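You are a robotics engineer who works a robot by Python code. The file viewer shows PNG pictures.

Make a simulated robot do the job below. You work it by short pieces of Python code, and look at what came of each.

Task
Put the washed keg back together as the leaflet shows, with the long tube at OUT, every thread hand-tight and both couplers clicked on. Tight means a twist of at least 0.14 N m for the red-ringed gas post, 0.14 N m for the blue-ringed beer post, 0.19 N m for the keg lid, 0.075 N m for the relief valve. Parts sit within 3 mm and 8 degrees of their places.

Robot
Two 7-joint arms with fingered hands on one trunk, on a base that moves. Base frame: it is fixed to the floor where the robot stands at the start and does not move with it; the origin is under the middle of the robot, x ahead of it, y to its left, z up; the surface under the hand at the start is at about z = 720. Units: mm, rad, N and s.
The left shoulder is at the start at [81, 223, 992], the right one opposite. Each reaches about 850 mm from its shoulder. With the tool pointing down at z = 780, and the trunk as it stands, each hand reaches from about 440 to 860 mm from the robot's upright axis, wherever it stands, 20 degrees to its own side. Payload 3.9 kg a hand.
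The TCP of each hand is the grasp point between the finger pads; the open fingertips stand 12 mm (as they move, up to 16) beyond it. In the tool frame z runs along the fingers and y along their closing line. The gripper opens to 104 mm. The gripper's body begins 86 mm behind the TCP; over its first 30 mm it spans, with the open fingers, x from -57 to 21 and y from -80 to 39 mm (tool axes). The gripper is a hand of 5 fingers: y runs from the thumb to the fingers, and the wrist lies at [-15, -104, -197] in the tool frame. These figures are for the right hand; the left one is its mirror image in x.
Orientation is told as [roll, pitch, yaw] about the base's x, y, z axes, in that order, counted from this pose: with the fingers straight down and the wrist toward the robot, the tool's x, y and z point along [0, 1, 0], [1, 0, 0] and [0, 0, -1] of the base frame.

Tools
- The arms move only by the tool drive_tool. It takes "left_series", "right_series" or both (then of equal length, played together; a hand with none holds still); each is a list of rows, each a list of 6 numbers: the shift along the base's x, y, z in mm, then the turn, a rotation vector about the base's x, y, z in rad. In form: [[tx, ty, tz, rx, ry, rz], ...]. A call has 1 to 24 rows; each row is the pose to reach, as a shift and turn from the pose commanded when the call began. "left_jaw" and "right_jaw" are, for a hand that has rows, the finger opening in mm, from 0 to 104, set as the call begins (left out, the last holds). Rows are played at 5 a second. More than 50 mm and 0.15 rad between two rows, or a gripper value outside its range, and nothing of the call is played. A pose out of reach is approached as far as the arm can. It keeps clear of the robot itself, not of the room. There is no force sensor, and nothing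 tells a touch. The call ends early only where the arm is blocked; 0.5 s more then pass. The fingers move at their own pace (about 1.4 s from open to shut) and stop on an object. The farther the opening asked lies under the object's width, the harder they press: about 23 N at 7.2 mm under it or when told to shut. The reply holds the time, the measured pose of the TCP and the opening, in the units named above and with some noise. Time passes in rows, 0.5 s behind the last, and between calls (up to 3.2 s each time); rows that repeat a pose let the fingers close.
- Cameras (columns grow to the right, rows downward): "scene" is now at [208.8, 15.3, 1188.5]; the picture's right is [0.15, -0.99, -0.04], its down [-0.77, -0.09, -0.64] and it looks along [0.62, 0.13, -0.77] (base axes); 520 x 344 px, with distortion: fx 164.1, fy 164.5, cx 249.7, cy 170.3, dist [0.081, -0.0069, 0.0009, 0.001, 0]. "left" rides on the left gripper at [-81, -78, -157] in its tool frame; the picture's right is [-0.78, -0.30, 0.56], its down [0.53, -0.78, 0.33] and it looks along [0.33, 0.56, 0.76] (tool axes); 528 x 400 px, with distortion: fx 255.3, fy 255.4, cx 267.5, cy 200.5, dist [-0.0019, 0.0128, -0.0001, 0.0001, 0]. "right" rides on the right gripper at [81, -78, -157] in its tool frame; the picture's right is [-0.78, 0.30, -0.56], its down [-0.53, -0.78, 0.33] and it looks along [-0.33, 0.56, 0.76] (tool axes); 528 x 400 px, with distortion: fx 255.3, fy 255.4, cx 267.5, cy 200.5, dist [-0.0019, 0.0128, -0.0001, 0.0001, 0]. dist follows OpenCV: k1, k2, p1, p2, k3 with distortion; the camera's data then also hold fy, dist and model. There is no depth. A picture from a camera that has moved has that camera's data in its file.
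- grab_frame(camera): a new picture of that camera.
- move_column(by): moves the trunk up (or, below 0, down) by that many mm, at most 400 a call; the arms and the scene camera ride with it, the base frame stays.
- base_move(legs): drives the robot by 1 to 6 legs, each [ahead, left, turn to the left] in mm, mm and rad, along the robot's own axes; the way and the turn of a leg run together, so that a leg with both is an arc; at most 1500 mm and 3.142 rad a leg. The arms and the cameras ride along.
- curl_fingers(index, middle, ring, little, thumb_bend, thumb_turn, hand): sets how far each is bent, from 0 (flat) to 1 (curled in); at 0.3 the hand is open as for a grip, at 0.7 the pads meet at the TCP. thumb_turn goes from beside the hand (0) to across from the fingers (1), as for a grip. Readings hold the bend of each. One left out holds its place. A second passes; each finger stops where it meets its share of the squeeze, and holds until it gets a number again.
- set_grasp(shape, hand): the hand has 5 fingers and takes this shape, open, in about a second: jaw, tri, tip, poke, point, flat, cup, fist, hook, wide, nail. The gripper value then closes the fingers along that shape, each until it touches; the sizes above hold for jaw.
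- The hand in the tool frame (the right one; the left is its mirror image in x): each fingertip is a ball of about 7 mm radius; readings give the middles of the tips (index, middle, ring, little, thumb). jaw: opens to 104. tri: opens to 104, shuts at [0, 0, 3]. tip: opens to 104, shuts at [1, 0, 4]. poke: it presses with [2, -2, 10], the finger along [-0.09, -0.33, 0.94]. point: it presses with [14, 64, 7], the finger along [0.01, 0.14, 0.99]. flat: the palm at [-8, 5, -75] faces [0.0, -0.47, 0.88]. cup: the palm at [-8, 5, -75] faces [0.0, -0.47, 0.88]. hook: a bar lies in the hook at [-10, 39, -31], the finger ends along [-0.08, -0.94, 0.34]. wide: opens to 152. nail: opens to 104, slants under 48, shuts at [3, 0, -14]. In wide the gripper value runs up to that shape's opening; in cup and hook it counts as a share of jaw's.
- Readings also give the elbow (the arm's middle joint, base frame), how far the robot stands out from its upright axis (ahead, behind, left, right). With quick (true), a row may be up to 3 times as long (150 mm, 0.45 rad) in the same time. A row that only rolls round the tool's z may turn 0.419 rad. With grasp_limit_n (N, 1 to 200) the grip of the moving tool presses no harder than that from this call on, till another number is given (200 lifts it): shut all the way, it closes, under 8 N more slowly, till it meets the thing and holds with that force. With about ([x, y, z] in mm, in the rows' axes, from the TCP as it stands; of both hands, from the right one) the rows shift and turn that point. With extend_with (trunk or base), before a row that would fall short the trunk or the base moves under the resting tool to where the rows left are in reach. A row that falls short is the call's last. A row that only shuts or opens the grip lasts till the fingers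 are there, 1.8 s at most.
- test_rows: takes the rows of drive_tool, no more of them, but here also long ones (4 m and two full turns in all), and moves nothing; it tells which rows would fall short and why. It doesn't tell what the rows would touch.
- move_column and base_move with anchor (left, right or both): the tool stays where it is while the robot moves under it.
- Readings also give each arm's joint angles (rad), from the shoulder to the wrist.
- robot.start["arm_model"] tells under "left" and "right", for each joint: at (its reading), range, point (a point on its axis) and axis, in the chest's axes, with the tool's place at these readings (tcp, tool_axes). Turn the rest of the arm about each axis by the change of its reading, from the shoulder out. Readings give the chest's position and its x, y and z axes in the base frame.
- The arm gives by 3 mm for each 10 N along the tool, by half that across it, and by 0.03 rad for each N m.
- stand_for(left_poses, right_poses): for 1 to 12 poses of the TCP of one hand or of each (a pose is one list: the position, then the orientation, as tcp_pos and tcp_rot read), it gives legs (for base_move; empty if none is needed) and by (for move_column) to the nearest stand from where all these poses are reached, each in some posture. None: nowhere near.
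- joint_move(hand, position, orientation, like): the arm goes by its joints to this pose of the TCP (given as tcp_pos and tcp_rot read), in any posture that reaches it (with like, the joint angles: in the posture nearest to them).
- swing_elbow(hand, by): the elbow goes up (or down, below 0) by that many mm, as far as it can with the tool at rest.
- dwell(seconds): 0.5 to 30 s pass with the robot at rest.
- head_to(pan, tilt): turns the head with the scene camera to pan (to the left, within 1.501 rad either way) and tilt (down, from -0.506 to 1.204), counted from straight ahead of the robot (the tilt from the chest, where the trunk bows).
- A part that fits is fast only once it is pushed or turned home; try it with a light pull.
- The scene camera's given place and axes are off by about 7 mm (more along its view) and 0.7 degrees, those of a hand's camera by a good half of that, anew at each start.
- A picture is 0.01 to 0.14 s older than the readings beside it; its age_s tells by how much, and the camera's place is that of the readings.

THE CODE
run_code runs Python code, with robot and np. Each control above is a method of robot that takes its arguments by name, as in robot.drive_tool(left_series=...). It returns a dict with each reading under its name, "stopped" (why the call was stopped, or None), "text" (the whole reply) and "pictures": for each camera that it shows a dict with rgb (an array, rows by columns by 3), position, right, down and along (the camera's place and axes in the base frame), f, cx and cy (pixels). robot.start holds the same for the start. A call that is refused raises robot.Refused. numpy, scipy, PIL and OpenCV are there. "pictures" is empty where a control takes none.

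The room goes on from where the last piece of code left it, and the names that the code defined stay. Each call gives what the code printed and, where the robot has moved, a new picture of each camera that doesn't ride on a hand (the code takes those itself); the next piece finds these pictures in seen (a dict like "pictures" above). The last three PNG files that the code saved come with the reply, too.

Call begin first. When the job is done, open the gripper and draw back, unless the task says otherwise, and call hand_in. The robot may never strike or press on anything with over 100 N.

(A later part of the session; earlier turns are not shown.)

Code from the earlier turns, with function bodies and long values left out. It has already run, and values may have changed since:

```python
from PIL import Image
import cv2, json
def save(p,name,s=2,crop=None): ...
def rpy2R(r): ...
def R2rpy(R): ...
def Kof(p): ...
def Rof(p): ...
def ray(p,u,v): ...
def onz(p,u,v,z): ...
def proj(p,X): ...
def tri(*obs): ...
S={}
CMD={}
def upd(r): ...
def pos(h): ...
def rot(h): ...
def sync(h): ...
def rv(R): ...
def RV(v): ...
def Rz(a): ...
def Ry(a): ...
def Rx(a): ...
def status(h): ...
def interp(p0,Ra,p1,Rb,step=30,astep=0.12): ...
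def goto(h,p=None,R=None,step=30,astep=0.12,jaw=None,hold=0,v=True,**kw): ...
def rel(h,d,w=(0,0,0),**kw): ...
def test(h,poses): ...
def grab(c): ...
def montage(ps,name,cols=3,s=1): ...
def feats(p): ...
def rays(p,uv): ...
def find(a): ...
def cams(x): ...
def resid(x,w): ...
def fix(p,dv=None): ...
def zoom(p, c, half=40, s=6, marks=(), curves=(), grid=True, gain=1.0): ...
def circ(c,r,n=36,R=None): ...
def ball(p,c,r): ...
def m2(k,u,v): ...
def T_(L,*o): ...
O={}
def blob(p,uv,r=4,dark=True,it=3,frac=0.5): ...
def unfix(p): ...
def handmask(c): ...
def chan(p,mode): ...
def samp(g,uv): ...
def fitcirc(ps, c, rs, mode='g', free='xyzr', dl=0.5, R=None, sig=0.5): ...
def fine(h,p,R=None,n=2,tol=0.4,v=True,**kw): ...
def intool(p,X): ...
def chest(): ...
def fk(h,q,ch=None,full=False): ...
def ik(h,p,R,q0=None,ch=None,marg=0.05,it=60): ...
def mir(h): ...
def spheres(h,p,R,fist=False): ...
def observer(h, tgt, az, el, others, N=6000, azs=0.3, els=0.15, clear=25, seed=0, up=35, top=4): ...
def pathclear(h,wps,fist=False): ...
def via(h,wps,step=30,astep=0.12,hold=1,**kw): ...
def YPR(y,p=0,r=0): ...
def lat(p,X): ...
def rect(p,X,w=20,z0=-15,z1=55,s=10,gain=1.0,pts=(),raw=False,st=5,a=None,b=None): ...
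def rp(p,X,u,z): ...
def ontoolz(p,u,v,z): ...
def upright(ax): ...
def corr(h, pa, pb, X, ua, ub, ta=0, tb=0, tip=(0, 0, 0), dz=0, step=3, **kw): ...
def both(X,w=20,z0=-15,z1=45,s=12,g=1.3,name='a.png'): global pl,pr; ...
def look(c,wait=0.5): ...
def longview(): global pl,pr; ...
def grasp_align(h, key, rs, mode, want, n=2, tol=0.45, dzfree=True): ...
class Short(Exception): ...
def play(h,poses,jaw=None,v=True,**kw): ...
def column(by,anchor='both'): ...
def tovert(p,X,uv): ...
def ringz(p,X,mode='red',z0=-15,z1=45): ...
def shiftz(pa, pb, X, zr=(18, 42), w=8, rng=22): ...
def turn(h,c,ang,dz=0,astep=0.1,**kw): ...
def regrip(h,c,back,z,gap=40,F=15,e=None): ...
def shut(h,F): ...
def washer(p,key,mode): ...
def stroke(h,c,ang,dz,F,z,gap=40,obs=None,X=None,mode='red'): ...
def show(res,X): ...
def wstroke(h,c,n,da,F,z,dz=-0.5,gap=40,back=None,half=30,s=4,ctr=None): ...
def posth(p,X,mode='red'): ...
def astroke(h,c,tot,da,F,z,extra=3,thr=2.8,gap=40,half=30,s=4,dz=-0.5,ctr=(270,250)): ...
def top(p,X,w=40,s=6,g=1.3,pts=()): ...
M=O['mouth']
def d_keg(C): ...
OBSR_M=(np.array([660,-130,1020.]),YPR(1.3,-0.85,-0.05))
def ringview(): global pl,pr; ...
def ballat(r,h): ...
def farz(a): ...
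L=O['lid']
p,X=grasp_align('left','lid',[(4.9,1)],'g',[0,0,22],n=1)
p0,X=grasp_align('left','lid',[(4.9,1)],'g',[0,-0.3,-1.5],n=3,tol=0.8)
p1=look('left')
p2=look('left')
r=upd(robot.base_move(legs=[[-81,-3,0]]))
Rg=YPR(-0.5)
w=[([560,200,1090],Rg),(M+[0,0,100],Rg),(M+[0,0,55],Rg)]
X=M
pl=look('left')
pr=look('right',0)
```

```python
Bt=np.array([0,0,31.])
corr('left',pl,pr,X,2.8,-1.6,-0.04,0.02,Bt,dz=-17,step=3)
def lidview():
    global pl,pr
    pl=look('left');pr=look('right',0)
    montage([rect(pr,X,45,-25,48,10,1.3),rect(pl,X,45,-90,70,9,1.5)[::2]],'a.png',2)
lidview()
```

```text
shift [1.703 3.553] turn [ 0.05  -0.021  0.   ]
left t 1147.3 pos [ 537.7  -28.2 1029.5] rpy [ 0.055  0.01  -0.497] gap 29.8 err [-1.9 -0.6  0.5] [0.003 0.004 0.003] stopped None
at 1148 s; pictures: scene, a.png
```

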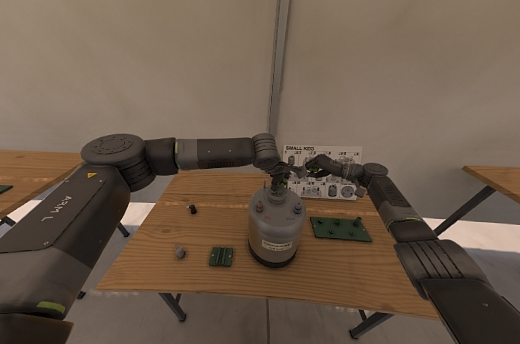

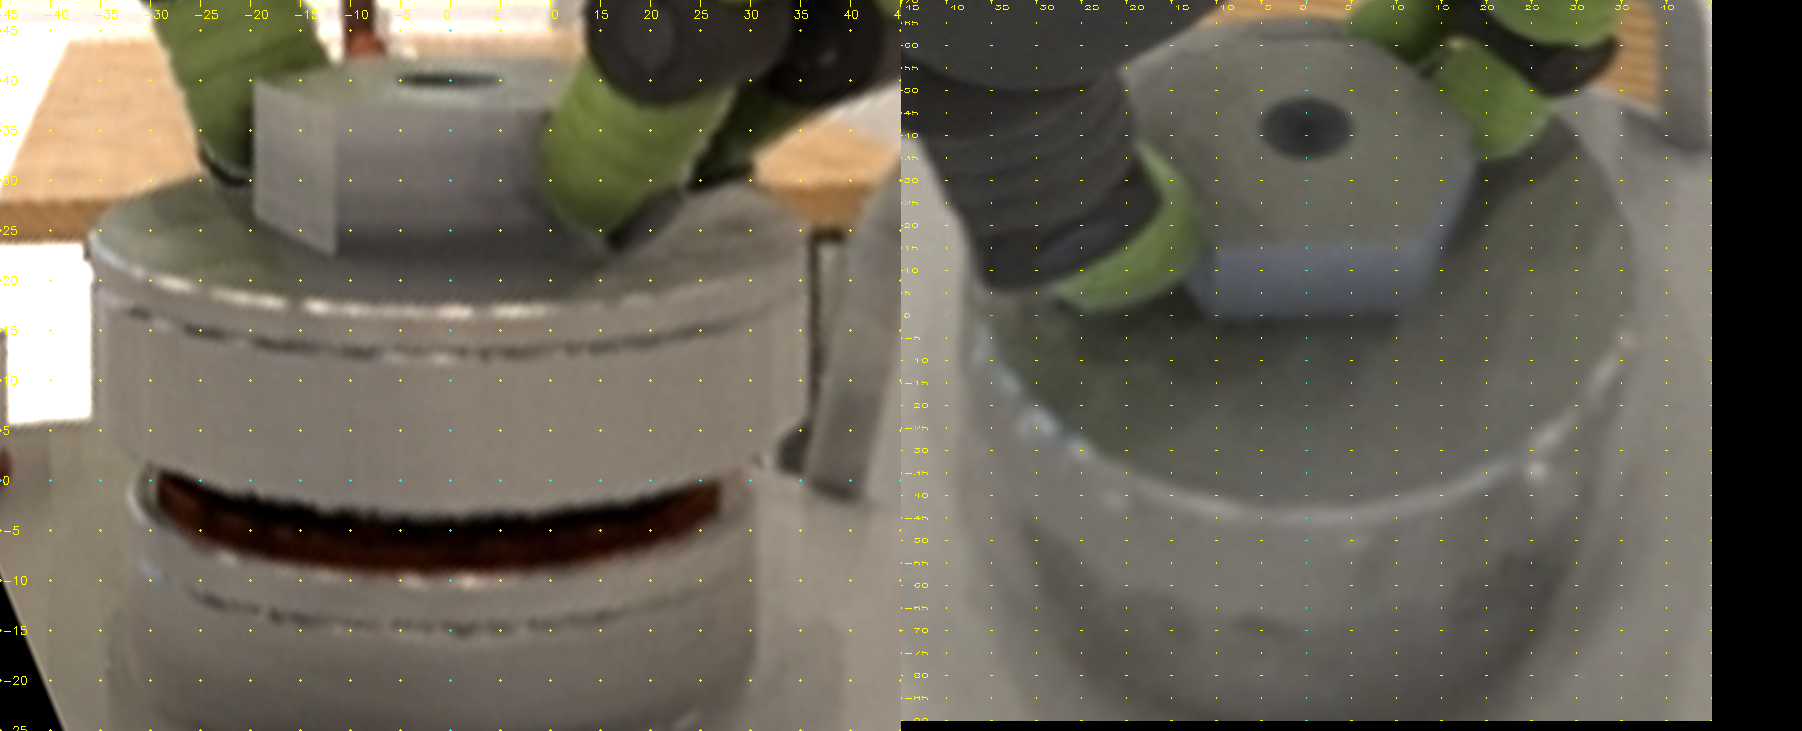

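```python
ref=pr;z_ref=CMD['left'][0][2];ims=[]
corr('left',pl,pr,X,0.4,0.7,dz=-4,step=2,v=False)
def lidshift(a):
    A=rect(ref,X+[-12,0,0],14,8,43,8,raw=True)[0];B=rect(a,X+[-12,0,0],18,-16,48,8,raw=True)[0]
    m=cv2.matchTemplate(B,A,cv2.TM_CCOEFF_NORMED);_,sc,_,(x,y)=cv2.minMaxLoc(m);return x/8-4,(5-y/8)*0.9,sc
for i in range(7):
    rel('left',[0,0,-2.3],step=1.2,hold=1,v=False);a=look('right');q=look('left',0)
    sh=lidshift(a)
    print('cmd dz',CMD['left'][0][2]-z_ref,'hand',q['tcp'],'lid',np.round(sh,2),S['left_finger_gap']);ims.append(rect(a,X,45,-25,42,6,1.2))
    if sh[1]-(CMD['left'][0][2]-z_ref)>2.6: break
montage(ims,'a.png',3)
```

```text
shift [-0.696  0.155] turn [-0.  0.  0.]
cmd dz -6.2999999999999545 hand [ 539.111  -29.417 1025.003] lid [ 0.5  -6.19  0.87] 29.9
cmd dz -8.599999999999909 hand [ 539.025  -27.762 1021.54 ] lid [ 0.62 -7.65  0.89] 29.9
cmd dz -10.899999999999864 hand [ 538.207  -28.431 1019.352] lid [ -0.12 -10.46   0.82] 29.9
cmd dz -13.199999999999818 hand [ 539.319  -27.574 1017.894] lid [ -0.38 -10.91   0.89] 29.8
cmd dz -15.499999999999773 hand [ 539.484  -27.677 1017.702] lid [  0.12 -10.69   0.91] 29.9
at 1155 s; pictures: scene, a.png
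```

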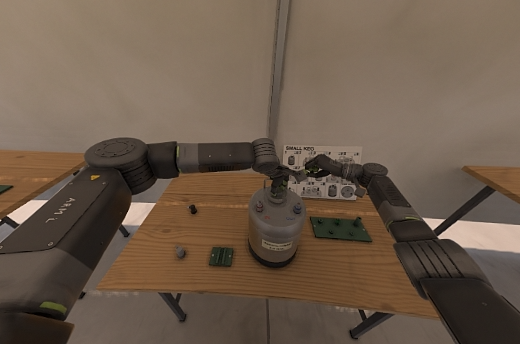

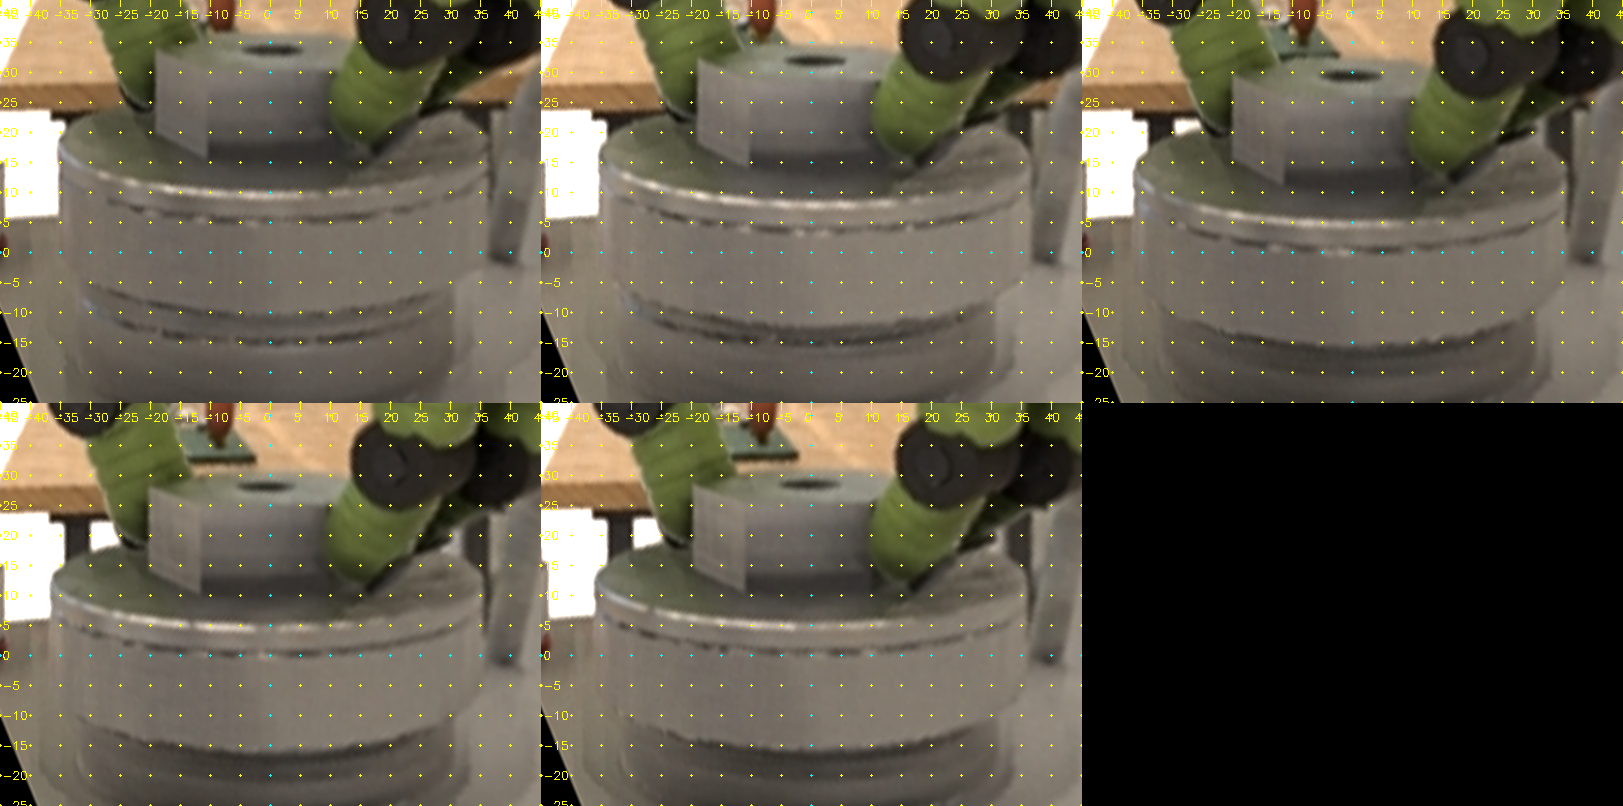

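```python
import inspect
status()
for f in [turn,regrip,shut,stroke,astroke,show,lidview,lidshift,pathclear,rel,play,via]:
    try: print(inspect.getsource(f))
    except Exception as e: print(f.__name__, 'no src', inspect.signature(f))
print(CMD)
```

```text
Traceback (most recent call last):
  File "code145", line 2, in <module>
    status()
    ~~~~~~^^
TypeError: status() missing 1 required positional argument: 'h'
at 1155 s; pictures: none, as the robot has not moved
```

```python
import inspect,dis
status('left');status('right')
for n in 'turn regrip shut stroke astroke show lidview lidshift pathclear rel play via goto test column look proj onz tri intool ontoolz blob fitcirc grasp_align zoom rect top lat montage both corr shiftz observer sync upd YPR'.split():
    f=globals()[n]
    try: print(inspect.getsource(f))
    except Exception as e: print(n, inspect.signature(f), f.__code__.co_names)
print(CMD)
```

```text
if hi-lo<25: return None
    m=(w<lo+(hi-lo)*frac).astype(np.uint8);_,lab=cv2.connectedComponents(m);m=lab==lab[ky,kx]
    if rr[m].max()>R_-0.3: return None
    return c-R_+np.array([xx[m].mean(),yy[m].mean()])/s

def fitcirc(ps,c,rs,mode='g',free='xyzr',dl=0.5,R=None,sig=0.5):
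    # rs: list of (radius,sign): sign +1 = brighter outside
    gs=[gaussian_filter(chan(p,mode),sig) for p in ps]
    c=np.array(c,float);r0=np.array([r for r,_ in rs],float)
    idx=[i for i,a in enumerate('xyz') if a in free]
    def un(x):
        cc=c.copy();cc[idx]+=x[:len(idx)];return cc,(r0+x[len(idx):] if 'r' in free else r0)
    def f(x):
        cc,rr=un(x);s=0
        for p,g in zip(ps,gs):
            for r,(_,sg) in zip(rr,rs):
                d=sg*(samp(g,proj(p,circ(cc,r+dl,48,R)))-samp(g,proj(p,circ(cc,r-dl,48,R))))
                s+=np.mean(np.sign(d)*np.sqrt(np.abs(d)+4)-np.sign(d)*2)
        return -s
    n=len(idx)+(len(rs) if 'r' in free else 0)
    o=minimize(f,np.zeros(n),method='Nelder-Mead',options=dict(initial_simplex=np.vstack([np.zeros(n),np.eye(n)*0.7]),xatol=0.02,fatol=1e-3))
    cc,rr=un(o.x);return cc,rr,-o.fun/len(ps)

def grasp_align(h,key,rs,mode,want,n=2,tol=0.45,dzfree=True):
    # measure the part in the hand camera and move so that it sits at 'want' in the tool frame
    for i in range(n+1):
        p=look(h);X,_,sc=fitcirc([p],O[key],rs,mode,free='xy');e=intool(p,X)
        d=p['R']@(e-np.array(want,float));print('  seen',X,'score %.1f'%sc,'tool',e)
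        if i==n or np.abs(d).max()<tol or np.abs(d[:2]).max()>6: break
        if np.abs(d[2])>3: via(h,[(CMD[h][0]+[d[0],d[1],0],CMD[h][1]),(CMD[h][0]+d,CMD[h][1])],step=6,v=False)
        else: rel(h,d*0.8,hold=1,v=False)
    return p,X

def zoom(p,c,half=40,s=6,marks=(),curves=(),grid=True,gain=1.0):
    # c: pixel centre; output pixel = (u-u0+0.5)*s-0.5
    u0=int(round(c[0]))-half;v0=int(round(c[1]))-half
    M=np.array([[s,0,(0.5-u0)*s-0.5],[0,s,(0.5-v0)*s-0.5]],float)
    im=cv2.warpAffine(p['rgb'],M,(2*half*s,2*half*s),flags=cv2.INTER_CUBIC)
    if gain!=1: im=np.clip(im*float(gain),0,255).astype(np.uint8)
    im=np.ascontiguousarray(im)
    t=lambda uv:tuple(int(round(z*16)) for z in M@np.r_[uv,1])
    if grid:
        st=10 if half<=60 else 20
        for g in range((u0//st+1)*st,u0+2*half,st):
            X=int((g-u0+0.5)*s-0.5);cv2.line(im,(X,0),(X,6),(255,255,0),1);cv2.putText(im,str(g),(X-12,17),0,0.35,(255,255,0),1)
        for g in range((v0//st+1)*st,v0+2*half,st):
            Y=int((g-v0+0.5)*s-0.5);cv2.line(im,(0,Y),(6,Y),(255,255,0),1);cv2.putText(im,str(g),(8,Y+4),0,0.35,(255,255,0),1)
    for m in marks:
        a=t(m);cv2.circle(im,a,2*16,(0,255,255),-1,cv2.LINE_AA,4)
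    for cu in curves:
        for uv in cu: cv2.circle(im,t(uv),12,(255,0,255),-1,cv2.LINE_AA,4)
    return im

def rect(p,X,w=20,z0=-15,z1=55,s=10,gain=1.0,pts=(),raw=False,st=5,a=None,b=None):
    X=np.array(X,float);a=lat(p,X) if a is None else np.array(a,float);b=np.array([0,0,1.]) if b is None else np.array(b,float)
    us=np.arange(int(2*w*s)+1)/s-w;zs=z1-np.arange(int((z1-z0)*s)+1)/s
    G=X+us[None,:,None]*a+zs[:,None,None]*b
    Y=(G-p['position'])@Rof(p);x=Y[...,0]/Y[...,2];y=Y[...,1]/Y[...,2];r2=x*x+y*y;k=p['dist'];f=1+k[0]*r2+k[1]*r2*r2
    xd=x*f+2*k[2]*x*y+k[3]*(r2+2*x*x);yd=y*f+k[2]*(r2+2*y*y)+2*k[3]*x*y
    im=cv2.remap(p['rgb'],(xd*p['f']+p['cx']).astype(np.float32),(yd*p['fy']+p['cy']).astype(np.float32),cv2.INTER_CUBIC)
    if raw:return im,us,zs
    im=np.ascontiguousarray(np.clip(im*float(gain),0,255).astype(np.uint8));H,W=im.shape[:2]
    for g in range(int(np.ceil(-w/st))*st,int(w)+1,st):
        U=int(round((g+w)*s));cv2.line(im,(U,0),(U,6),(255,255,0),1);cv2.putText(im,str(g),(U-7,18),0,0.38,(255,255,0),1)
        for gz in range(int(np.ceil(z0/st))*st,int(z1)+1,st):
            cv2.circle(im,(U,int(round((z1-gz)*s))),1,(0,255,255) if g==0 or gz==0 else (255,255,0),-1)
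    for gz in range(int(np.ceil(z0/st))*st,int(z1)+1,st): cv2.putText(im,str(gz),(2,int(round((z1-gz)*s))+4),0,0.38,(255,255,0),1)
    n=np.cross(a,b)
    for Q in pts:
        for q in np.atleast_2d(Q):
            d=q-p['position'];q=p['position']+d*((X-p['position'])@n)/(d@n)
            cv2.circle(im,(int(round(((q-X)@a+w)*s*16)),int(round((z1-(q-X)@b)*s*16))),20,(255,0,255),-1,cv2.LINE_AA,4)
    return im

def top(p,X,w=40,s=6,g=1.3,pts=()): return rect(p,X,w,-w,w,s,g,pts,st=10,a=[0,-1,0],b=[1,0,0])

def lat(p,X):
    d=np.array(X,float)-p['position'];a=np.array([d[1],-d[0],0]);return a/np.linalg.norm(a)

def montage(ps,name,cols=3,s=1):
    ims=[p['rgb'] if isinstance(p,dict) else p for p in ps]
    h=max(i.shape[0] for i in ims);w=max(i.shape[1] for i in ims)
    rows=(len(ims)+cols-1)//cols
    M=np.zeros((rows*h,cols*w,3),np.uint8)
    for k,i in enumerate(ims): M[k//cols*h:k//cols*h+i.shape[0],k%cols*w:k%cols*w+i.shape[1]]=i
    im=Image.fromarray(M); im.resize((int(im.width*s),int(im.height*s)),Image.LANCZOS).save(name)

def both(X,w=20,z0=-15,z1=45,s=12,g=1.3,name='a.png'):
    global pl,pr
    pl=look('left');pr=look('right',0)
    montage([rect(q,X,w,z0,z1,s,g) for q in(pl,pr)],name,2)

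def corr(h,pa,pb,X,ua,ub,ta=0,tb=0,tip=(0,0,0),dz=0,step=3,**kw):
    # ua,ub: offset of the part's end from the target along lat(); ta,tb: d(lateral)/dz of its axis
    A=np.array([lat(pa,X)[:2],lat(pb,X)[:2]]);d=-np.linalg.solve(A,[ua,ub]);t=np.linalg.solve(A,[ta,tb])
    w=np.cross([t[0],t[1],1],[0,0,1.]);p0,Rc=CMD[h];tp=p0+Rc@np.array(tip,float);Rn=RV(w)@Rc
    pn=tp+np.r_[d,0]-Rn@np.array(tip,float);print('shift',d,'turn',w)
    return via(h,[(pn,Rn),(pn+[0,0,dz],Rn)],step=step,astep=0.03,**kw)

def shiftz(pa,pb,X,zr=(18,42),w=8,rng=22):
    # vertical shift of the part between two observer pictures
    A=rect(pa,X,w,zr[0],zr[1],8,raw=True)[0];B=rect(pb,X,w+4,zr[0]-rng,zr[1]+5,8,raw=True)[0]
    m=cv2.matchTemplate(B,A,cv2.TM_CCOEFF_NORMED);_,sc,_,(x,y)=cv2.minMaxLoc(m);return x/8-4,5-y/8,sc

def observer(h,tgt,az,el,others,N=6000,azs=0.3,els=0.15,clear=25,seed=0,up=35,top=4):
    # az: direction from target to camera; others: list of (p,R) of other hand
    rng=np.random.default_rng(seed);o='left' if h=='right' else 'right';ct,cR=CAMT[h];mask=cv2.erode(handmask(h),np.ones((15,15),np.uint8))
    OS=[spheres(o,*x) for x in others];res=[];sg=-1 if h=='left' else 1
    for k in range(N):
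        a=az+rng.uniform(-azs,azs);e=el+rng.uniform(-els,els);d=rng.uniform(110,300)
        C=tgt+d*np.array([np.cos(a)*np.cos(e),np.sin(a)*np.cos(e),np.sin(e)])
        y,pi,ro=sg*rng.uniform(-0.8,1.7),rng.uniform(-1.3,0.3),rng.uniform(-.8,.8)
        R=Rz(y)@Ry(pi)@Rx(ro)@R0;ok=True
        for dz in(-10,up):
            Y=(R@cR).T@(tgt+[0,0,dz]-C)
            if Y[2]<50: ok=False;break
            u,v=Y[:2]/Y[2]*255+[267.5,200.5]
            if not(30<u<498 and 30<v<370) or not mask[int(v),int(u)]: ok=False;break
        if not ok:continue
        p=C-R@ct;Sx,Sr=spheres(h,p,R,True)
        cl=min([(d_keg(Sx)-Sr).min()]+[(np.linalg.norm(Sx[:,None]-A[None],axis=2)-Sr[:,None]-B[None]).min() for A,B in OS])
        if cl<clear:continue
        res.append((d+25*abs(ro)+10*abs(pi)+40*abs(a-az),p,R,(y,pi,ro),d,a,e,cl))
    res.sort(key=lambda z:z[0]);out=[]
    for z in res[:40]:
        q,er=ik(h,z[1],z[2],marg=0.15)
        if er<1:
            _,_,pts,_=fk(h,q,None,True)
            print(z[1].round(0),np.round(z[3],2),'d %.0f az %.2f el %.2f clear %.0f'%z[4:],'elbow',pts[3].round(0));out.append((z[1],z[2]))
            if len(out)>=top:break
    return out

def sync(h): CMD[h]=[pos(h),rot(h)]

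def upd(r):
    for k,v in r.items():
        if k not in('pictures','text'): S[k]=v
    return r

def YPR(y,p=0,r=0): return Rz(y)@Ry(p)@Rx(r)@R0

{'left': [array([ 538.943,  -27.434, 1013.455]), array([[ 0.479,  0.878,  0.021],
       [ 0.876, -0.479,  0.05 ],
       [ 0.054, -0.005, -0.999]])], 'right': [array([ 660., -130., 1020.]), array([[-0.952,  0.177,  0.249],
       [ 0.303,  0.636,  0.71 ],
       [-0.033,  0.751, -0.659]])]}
at 1155 s; pictures: none, as the robot has not moved
```

```python
status('left');status('right')
```

```text
left t 1154.8 pos [ 538.9  -27.9 1017.9] rpy [ 0.054  0.001 -0.5  ] gap 29.9 err [-0.  -0.5  4.4] [-0.002 -0.004 -0.   ] stopped None
right t 1154.8 pos [ 656.7 -128.6 1020.2] rpy [-0.055 -0.849  1.3  ] gap 0.0 err [-3.3  1.4  0.2] [-0.002 -0.003 -0.004] stopped None
at 1155 s; pictures: none, as the robot has not moved
```

```python
rel('left',[0,0,1.5],hold=1)
lidview()
Image.fromarray(np.hstack([pl['rgb'],pr['rgb']])).save('b.png')
print(lidshift(pr), pl['tcp'], pl['tips'], intool(pl,[538,-29.2,1019.5]))
```

```text
left t 1155.3 pos [ 539.   -27.8 1017.9] rpy [ 0.056  0.002 -0.498] gap 29.7 err [ 0.1 -0.4  2.9] [ 0.    -0.004  0.002] stopped None
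(0.25, -10.6875, 0.9004819393157959) [ 539.518  -27.493 1017.789] [[ -9.   20.    3.2]
 [  7.7  22.2   2.2]
 [ 24.5  -3.9 -64.9]
 [ 37.2  -6.  -70.4]
 [ -0.5 -22.3   3. ]] [-2.124 -0.531 -1.832]
at 1156 s; pictures: scene, a.png, b.png
```

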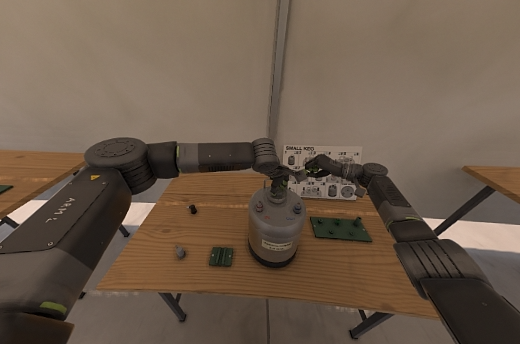

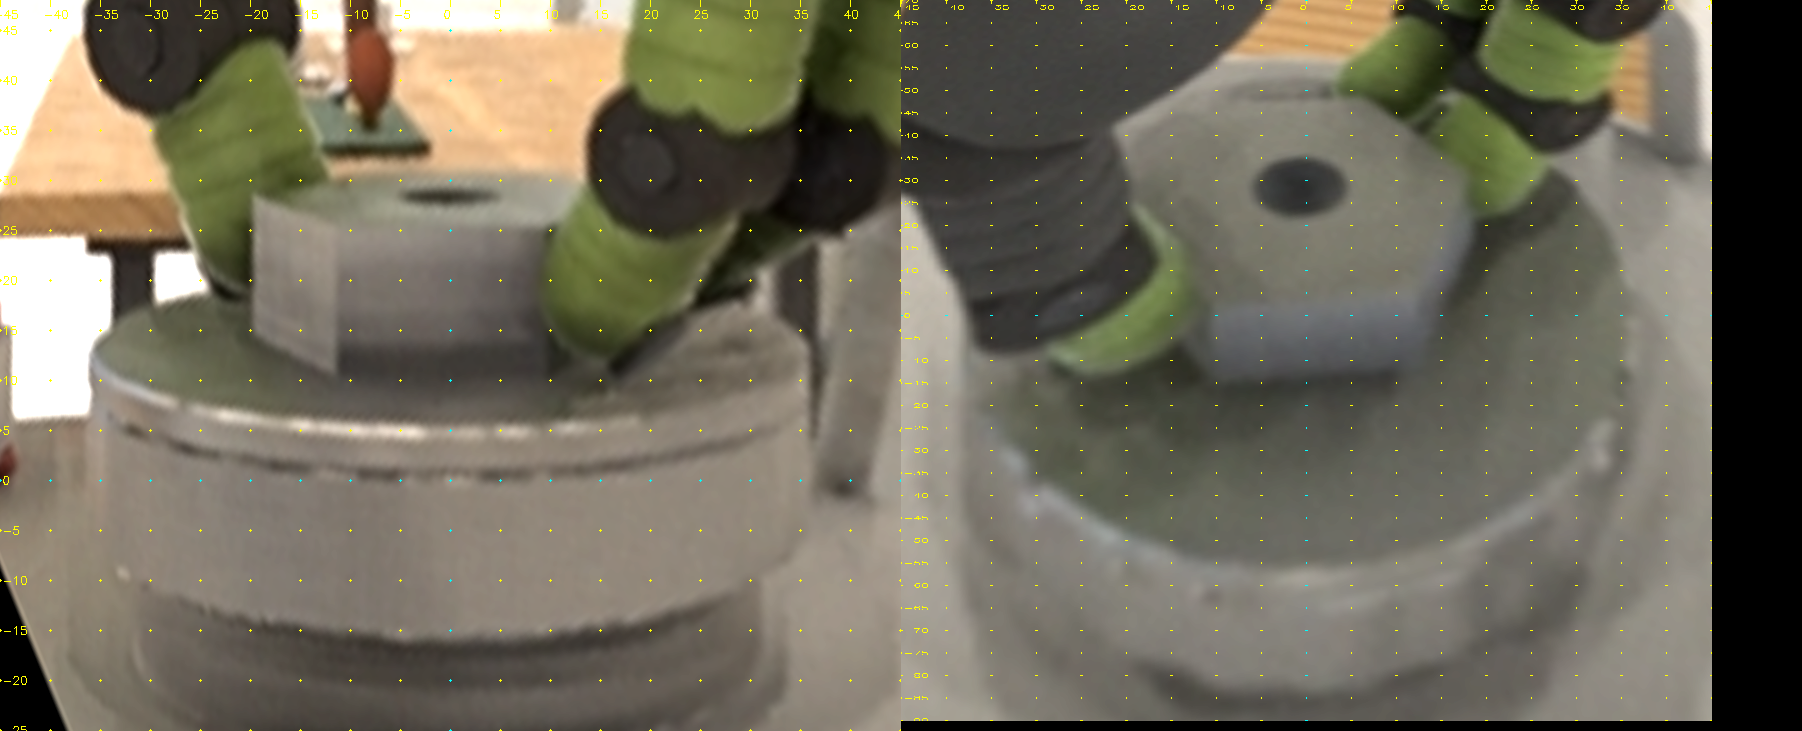

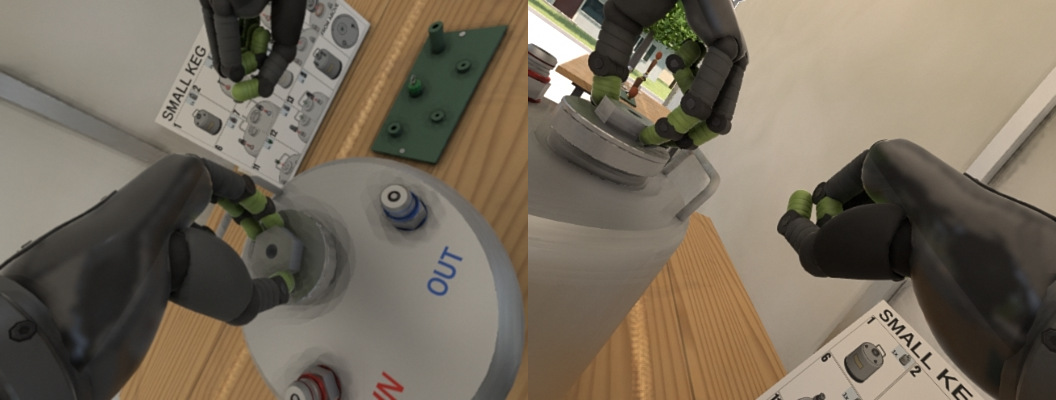

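```python
hc,rr,sc=fitcirc([pl,pr],[538.3,-29.3,1019.5],[(5.0,1)],'g',free='xyz');print(hc,rr,sc)
hc2,rr,sc=fitcirc([pl],[538.3,-29.3,1019.5],[(5.0,1)],'g',free='xy');print(hc2,rr,sc)
e=intool(pl,hc2);cen=(CMD['left'][0]+CMD['left'][1]@e)[:2];print(e,cen)
def arc(h,c,ang,n=8):
    p0,Rc=CMD[h];c=np.array([c[0],c[1],0.])
    return [(c+Rz(ang*k/n)@(p0-c),Rz(ang*k/n)@Rc) for k in range(1,n+1)]
pathclear('left',arc('left',cen,-1.7))
test('left',arc('left',cen,-1.7))
```

```text
[ 538.726  -28.766 1019.229] [5.] 2.5287099646535856
[ 538.566  -28.878 1019.5  ] [5.] 2.9926345743149443
[-1.572 -0.186 -1.802] [537.988 -28.812]
clear keg 11 other 68
every row is in reach
left fingertips at the last pose, as now bent (base frame): [[520.0, -42.0, 1012.0], [532.0, -54.0, 1015.0], [558.0, -40.0, 1083.0], [569.0, -46.0, 1088.0], [553.0, -12.0, 1014.0]]
at 1156 s; pictures: scene
```

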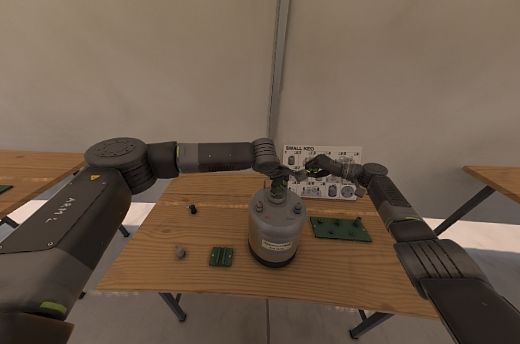

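```python
ims=[rect(pr,X,45,-25,42,7,1.3)]
ref2=pr
for k in range(2):
    turn('left',cen,-0.8,-0.3,astep=0.08)
    pl=look('left');pr=look('right',0)
    print(pl['tcp'],pl['tips'][[0,1,4]].ravel(),'lag',1e3*rv(pl['R']@CMD['left'][1].T))
    ims.append(rect(pr,X,45,-25,42,7,1.3))
montage(ims,'a.png',3)
Image.fromarray(np.hstack([pl['rgb'],pr['rgb']])).save('b.png')
```

```text
left t 1158.2 pos [ 539.4  -28.3 1017. ] rpy [ 0.055  0.004 -1.301] gap 29.8 err [-0.2  0.2  2.3] [-0.001 -0.001 -0.001] stopped None
[ 539.696  -28.414 1017.528] [ -8.9  20.5   4.3   8.8  23.8   2.6  -0.9 -21.8   3.5] lag [ 0.255 -2.277 -0.442]
left t 1161.3 pos [ 538.1  -30.1 1017.4] rpy [ 0.058 -0.002 -2.103] gap 30.5 err [-1.2 -0.3  3. ] [-0.008  0.    -0.003] stopped None
[ 538.735  -30.013 1017.213] [ -7.8  20.8   4.6   7.4  22.7   1.    0.  -22.    3. ] lag [-7.935 -0.647 -3.069]
at 1162 s; pictures: scene, a.png, b.png
```

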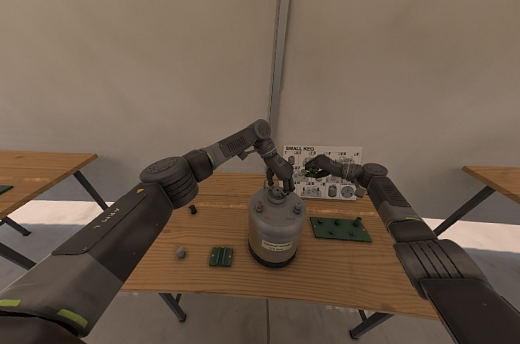

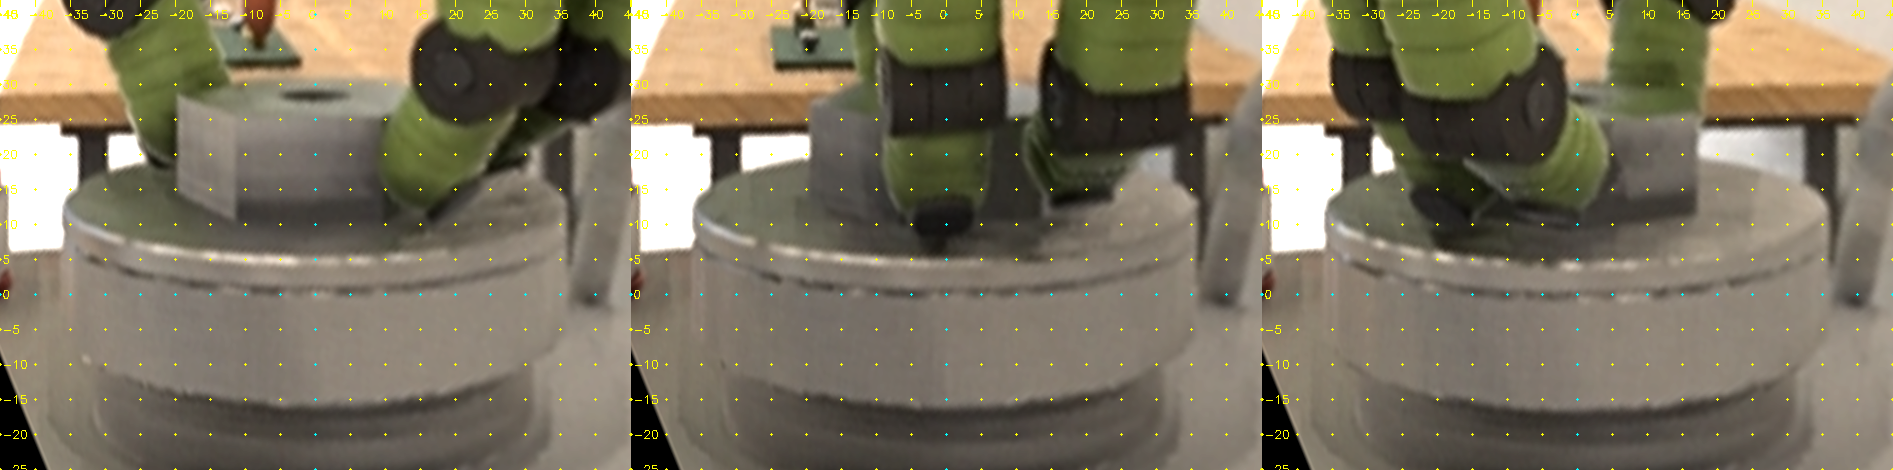

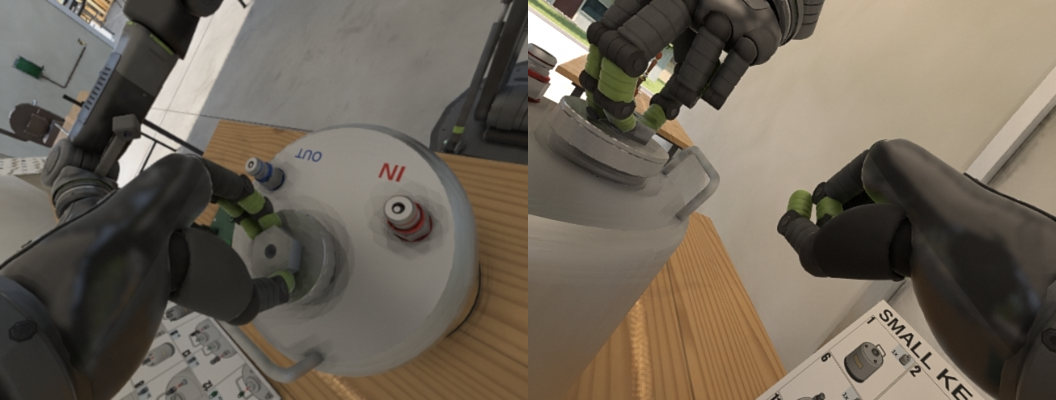

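```python
def lidback(back,z,gap=54):
    h='left'
    rel(h,[0,0,pos(h)[2]-CMD[h][0][2]],v=False)
    rel(h,[0,0,2.0],jaw=gap,hold=2,v=False)
    assert S[h+'_finger_gap']>gap-6,S[h+'_finger_gap']
    turn(h,cen,back,z-CMD[h][0][2],astep=0.14,v=False)
def lidz(a,r=None):
    r=ref2 if r is None else r
    A=rect(r,X,28,-22,4,8,raw=True)[0];B=rect(a,X,32,-34,8,8,raw=True)[0]
    A=A[int(0*8):int(8*8)]
    m=cv2.matchTemplate(B,A,cv2.TM_CCOEFF_NORMED);_,sc,_,(x,y)=cv2.minMaxLoc(m);return round(x/8-4,2),round(4-y/8,2),round(sc,2)
lidback(2.094,1019.0)
pl=look('left');pr=look('right',0);status('left')
hc,rr,sc=fitcirc([pl,pr],[538.3,-29.3,1018.5],[(5.0,1)],'g',free='xyz');print(hc,rr,sc,intool(pl,hc),lidz(pr))
montage([rect(pr,X,45,-25,42,7,1.3),zoom(pl,(275,250),60,4,gain=1.4)],'a.png',2)
print(S['left_elbow'] if 'left_elbow' in S else [k for k in S])
```

```text
left t 1167.3 pos [ 537.2  -29.  1019.6] rpy [ 0.054  0.005 -0.008] gap 54.0 err [-1.  -1.9  0.6] [ 0.    -0.    -0.002] stopped None
[ 538.793  -28.116 1018.618] [5.] 2.40518500626236 [-0.288  1.469  2.882] (0.25, -0.5, 0.82)
[334.1, 262.1, 1256.0]
at 1167 s; pictures: scene, a.png
```

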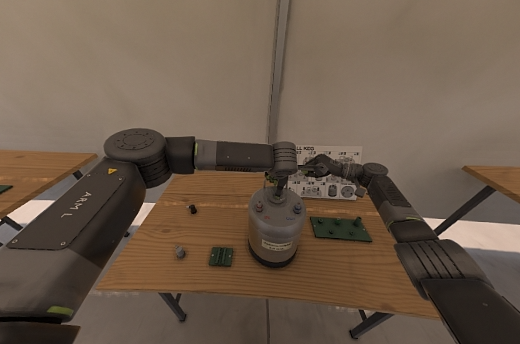

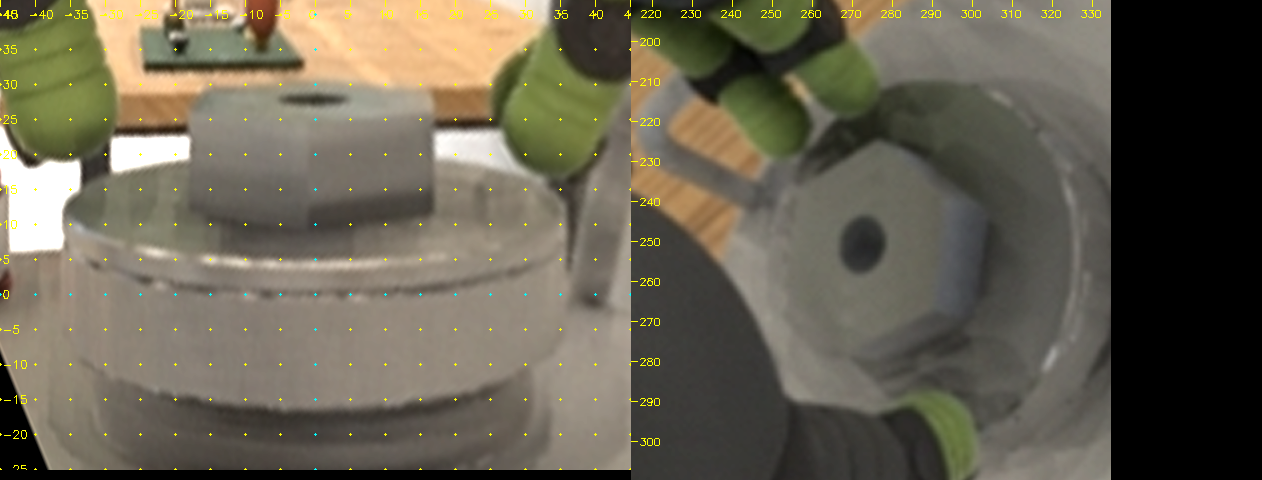

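```python
print(pl['tcp'],pl['tcp_read'],CMD['left'][0])
HZ=1018.6
def lidstroke(F=14,parts=3,tot=2.094,dz=-1.0,stoplag=3.5):
    global HZ,pl,pr,cen
    h='left'
    q=look(h)
    rel(h,[0,0,np.clip((HZ-0.3)-q['tcp'][2],-4,4)],v=False)
    shut(h,F);qs=[look(h)];k=0
    print(' grip tcp',qs[0]['tcp'].round(1),'tips',qs[0]['tips'][[0,1,4]].ravel())
    rel(h,[0,0,-1.0],v=False)
    for i in range(parts):
        turn(h,cen,-tot/parts,dz/parts,astep=0.09,v=False);q=look(h);qs.append(q);k+=1
        lag=1e3*rv(q['R']@CMD[h][1].T)[2];dx=q['tips'][4,0]-qs[0]['tips'][4,0]
        print('  yaw %.2f lag %5.1f'%(R2rpy(q['R'])[2],lag),'tips',q['tips'][[0,1,4],:2].ravel(),'pos',(q['tcp']-CMD[h][0]).round(1),'z %.1f'%q['tcp'][2])
        if lag>stoplag or abs(dx)>3.5: print('  STALL?');break
    lidback(k*tot/parts,HZ+0.5)
    pl=look('left');pr=look('right',0);qs.append(pl)
    hc,rr,sc=fitcirc([pl,pr],[538.6,-28.8,HZ-0.7],[(5.0,1)],'g',free='xyz');print(' hole',hc,round(sc,1),intool(pl,hc),lidz(pr))
    if sc>1.5: HZ=hc[2]
    return [zoom(q,(275,250),48,3,gain=1.4,grid=False) for q in qs]+[rect(pr,X,45,-25,42,4,1.3)]
ims=lidstroke();montage(ims,'a.png',6)
```

```text
[ 537.342  -27.976 1021.52 ] [ 537.2  -29.  1019.6] [ 538.175  -27.145 1019.   ]
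 grip tcp [ 536.4  -29.  1017.6] tips [ -8.   21.3   2.8   8.8  23.8   3.3  -0.4 -20.5   1.6]
  yaw -0.70 lag   4.6 tips [ -8.4  21.9   9.3  22.1  -1.8 -21.7] pos [-1.3 -0.6  3.2] z 1017.6
  STALL?
 hole [ 537.691  -29.024 1018.431] 1.9 [-1.512  0.018  1.777] (2.88, -0.88, 0.61)
at 1177 s; pictures: scene
```

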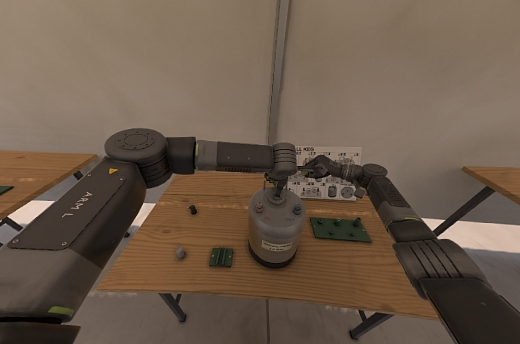

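```python
print(len(ims));montage(ims,'s1.png',4);lidview();print(pl['tcp'],CMD['left'][0])
```

```text
4
[ 537.667  -27.764 1020.295] [ 538.175  -27.145 1019.1  ]
at 1178 s; pictures: scene, s1.png, a.png
```

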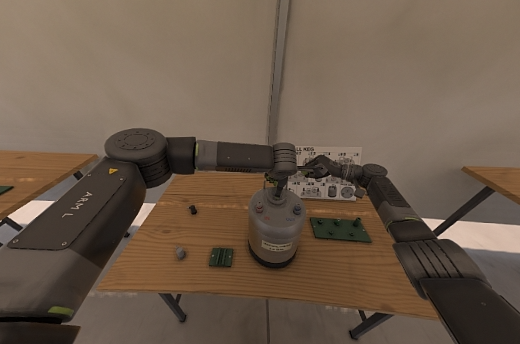

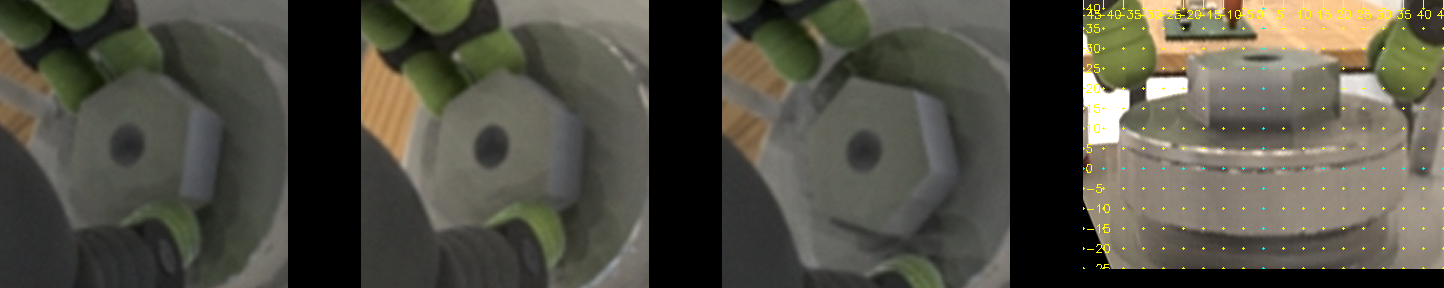

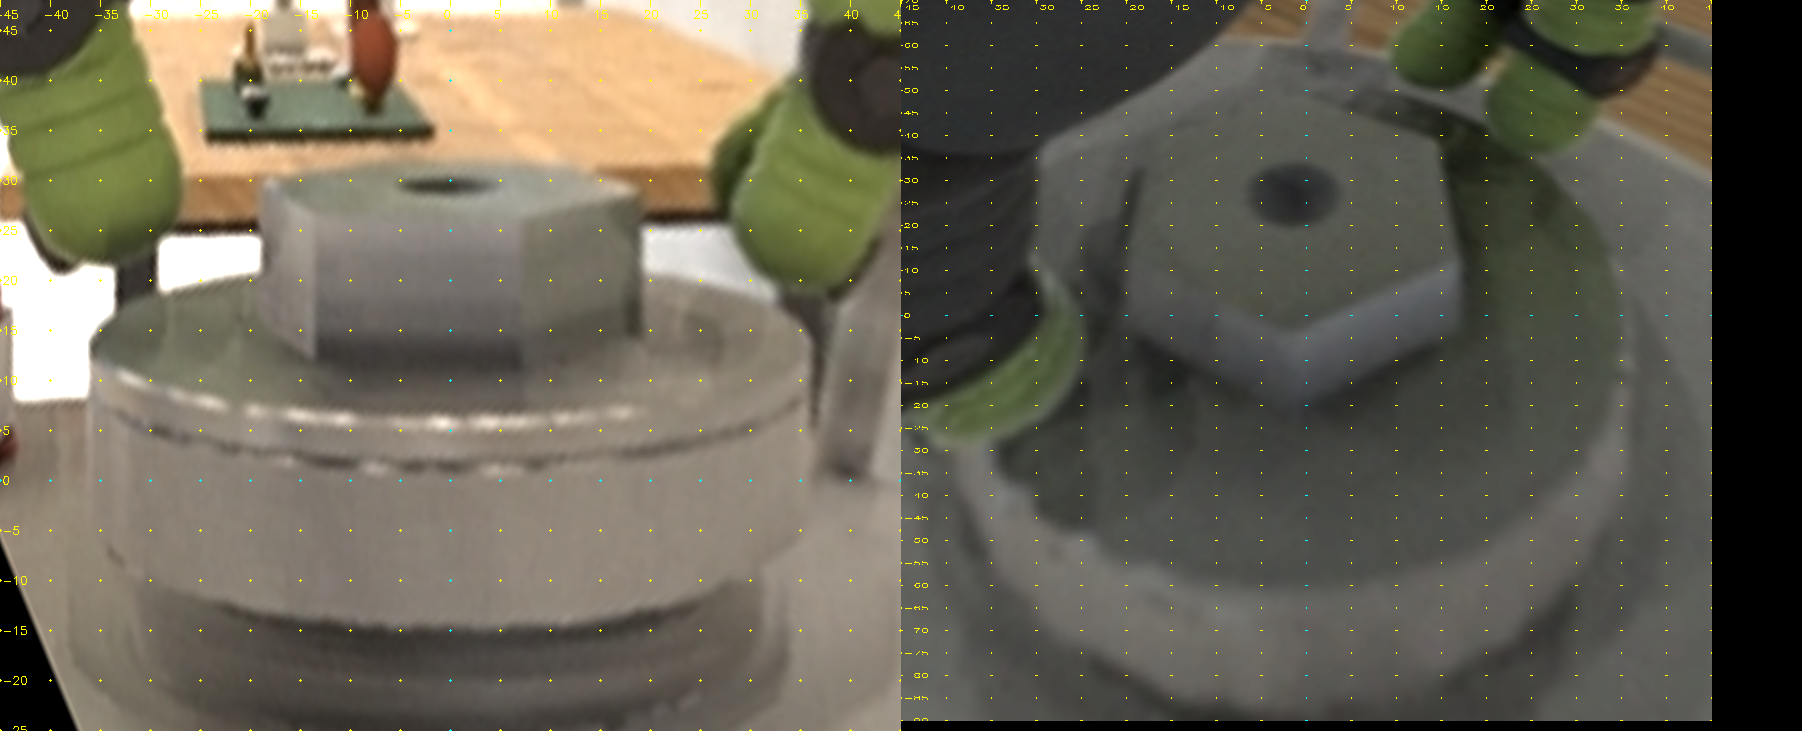

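```python
turn('left',cen,0.349,0,astep=0.12,v=False)
ims=lidstroke(stoplag=9);montage(ims,'s2.png',6)
```

```text
grip tcp [ 537.9  -28.6 1018.4] tips [ -7.6  21.    4.2   9.6  20.4   3.8  -0.2 -22.6   2.8]
  yaw -0.35 lag   3.6 tips [ -7.6  21.    9.6  20.4  -0.1 -21.8] pos [-0.8 -1.1  3.3] z 1017.4
  yaw -1.06 lag  -3.3 tips [-10.3  20.    9.6  20.4   1.2 -22.7] pos [ 0.7 -0.9  2.1] z 1015.9
  yaw -1.75 lag  -3.3 tips [ -8.5  20.5   9.1  20.2  -0.5 -22.2] pos [-0.5 -2.3  4. ] z 1017.4
 hole [ 537.47   -29.801 1019.617] 2.5 [-2.519 -0.214  0.97 ] (3.0, 0.12, 0.68)
at 1196 s; pictures: scene
```

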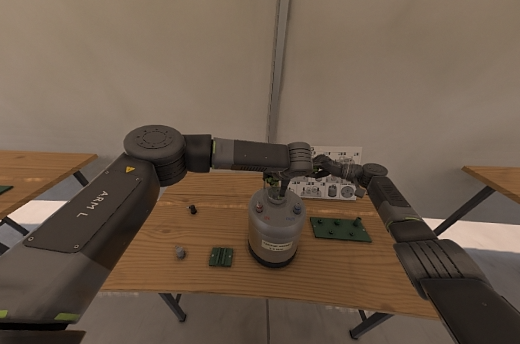

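```python
montage(ims,'s2.png',3)
montage([rect(q,X,45,-35,42,9,1.3) for q in (ref2,pr)],'a.png',2)
```

```text
at 1196 s; pictures: s2.png, a.png
```

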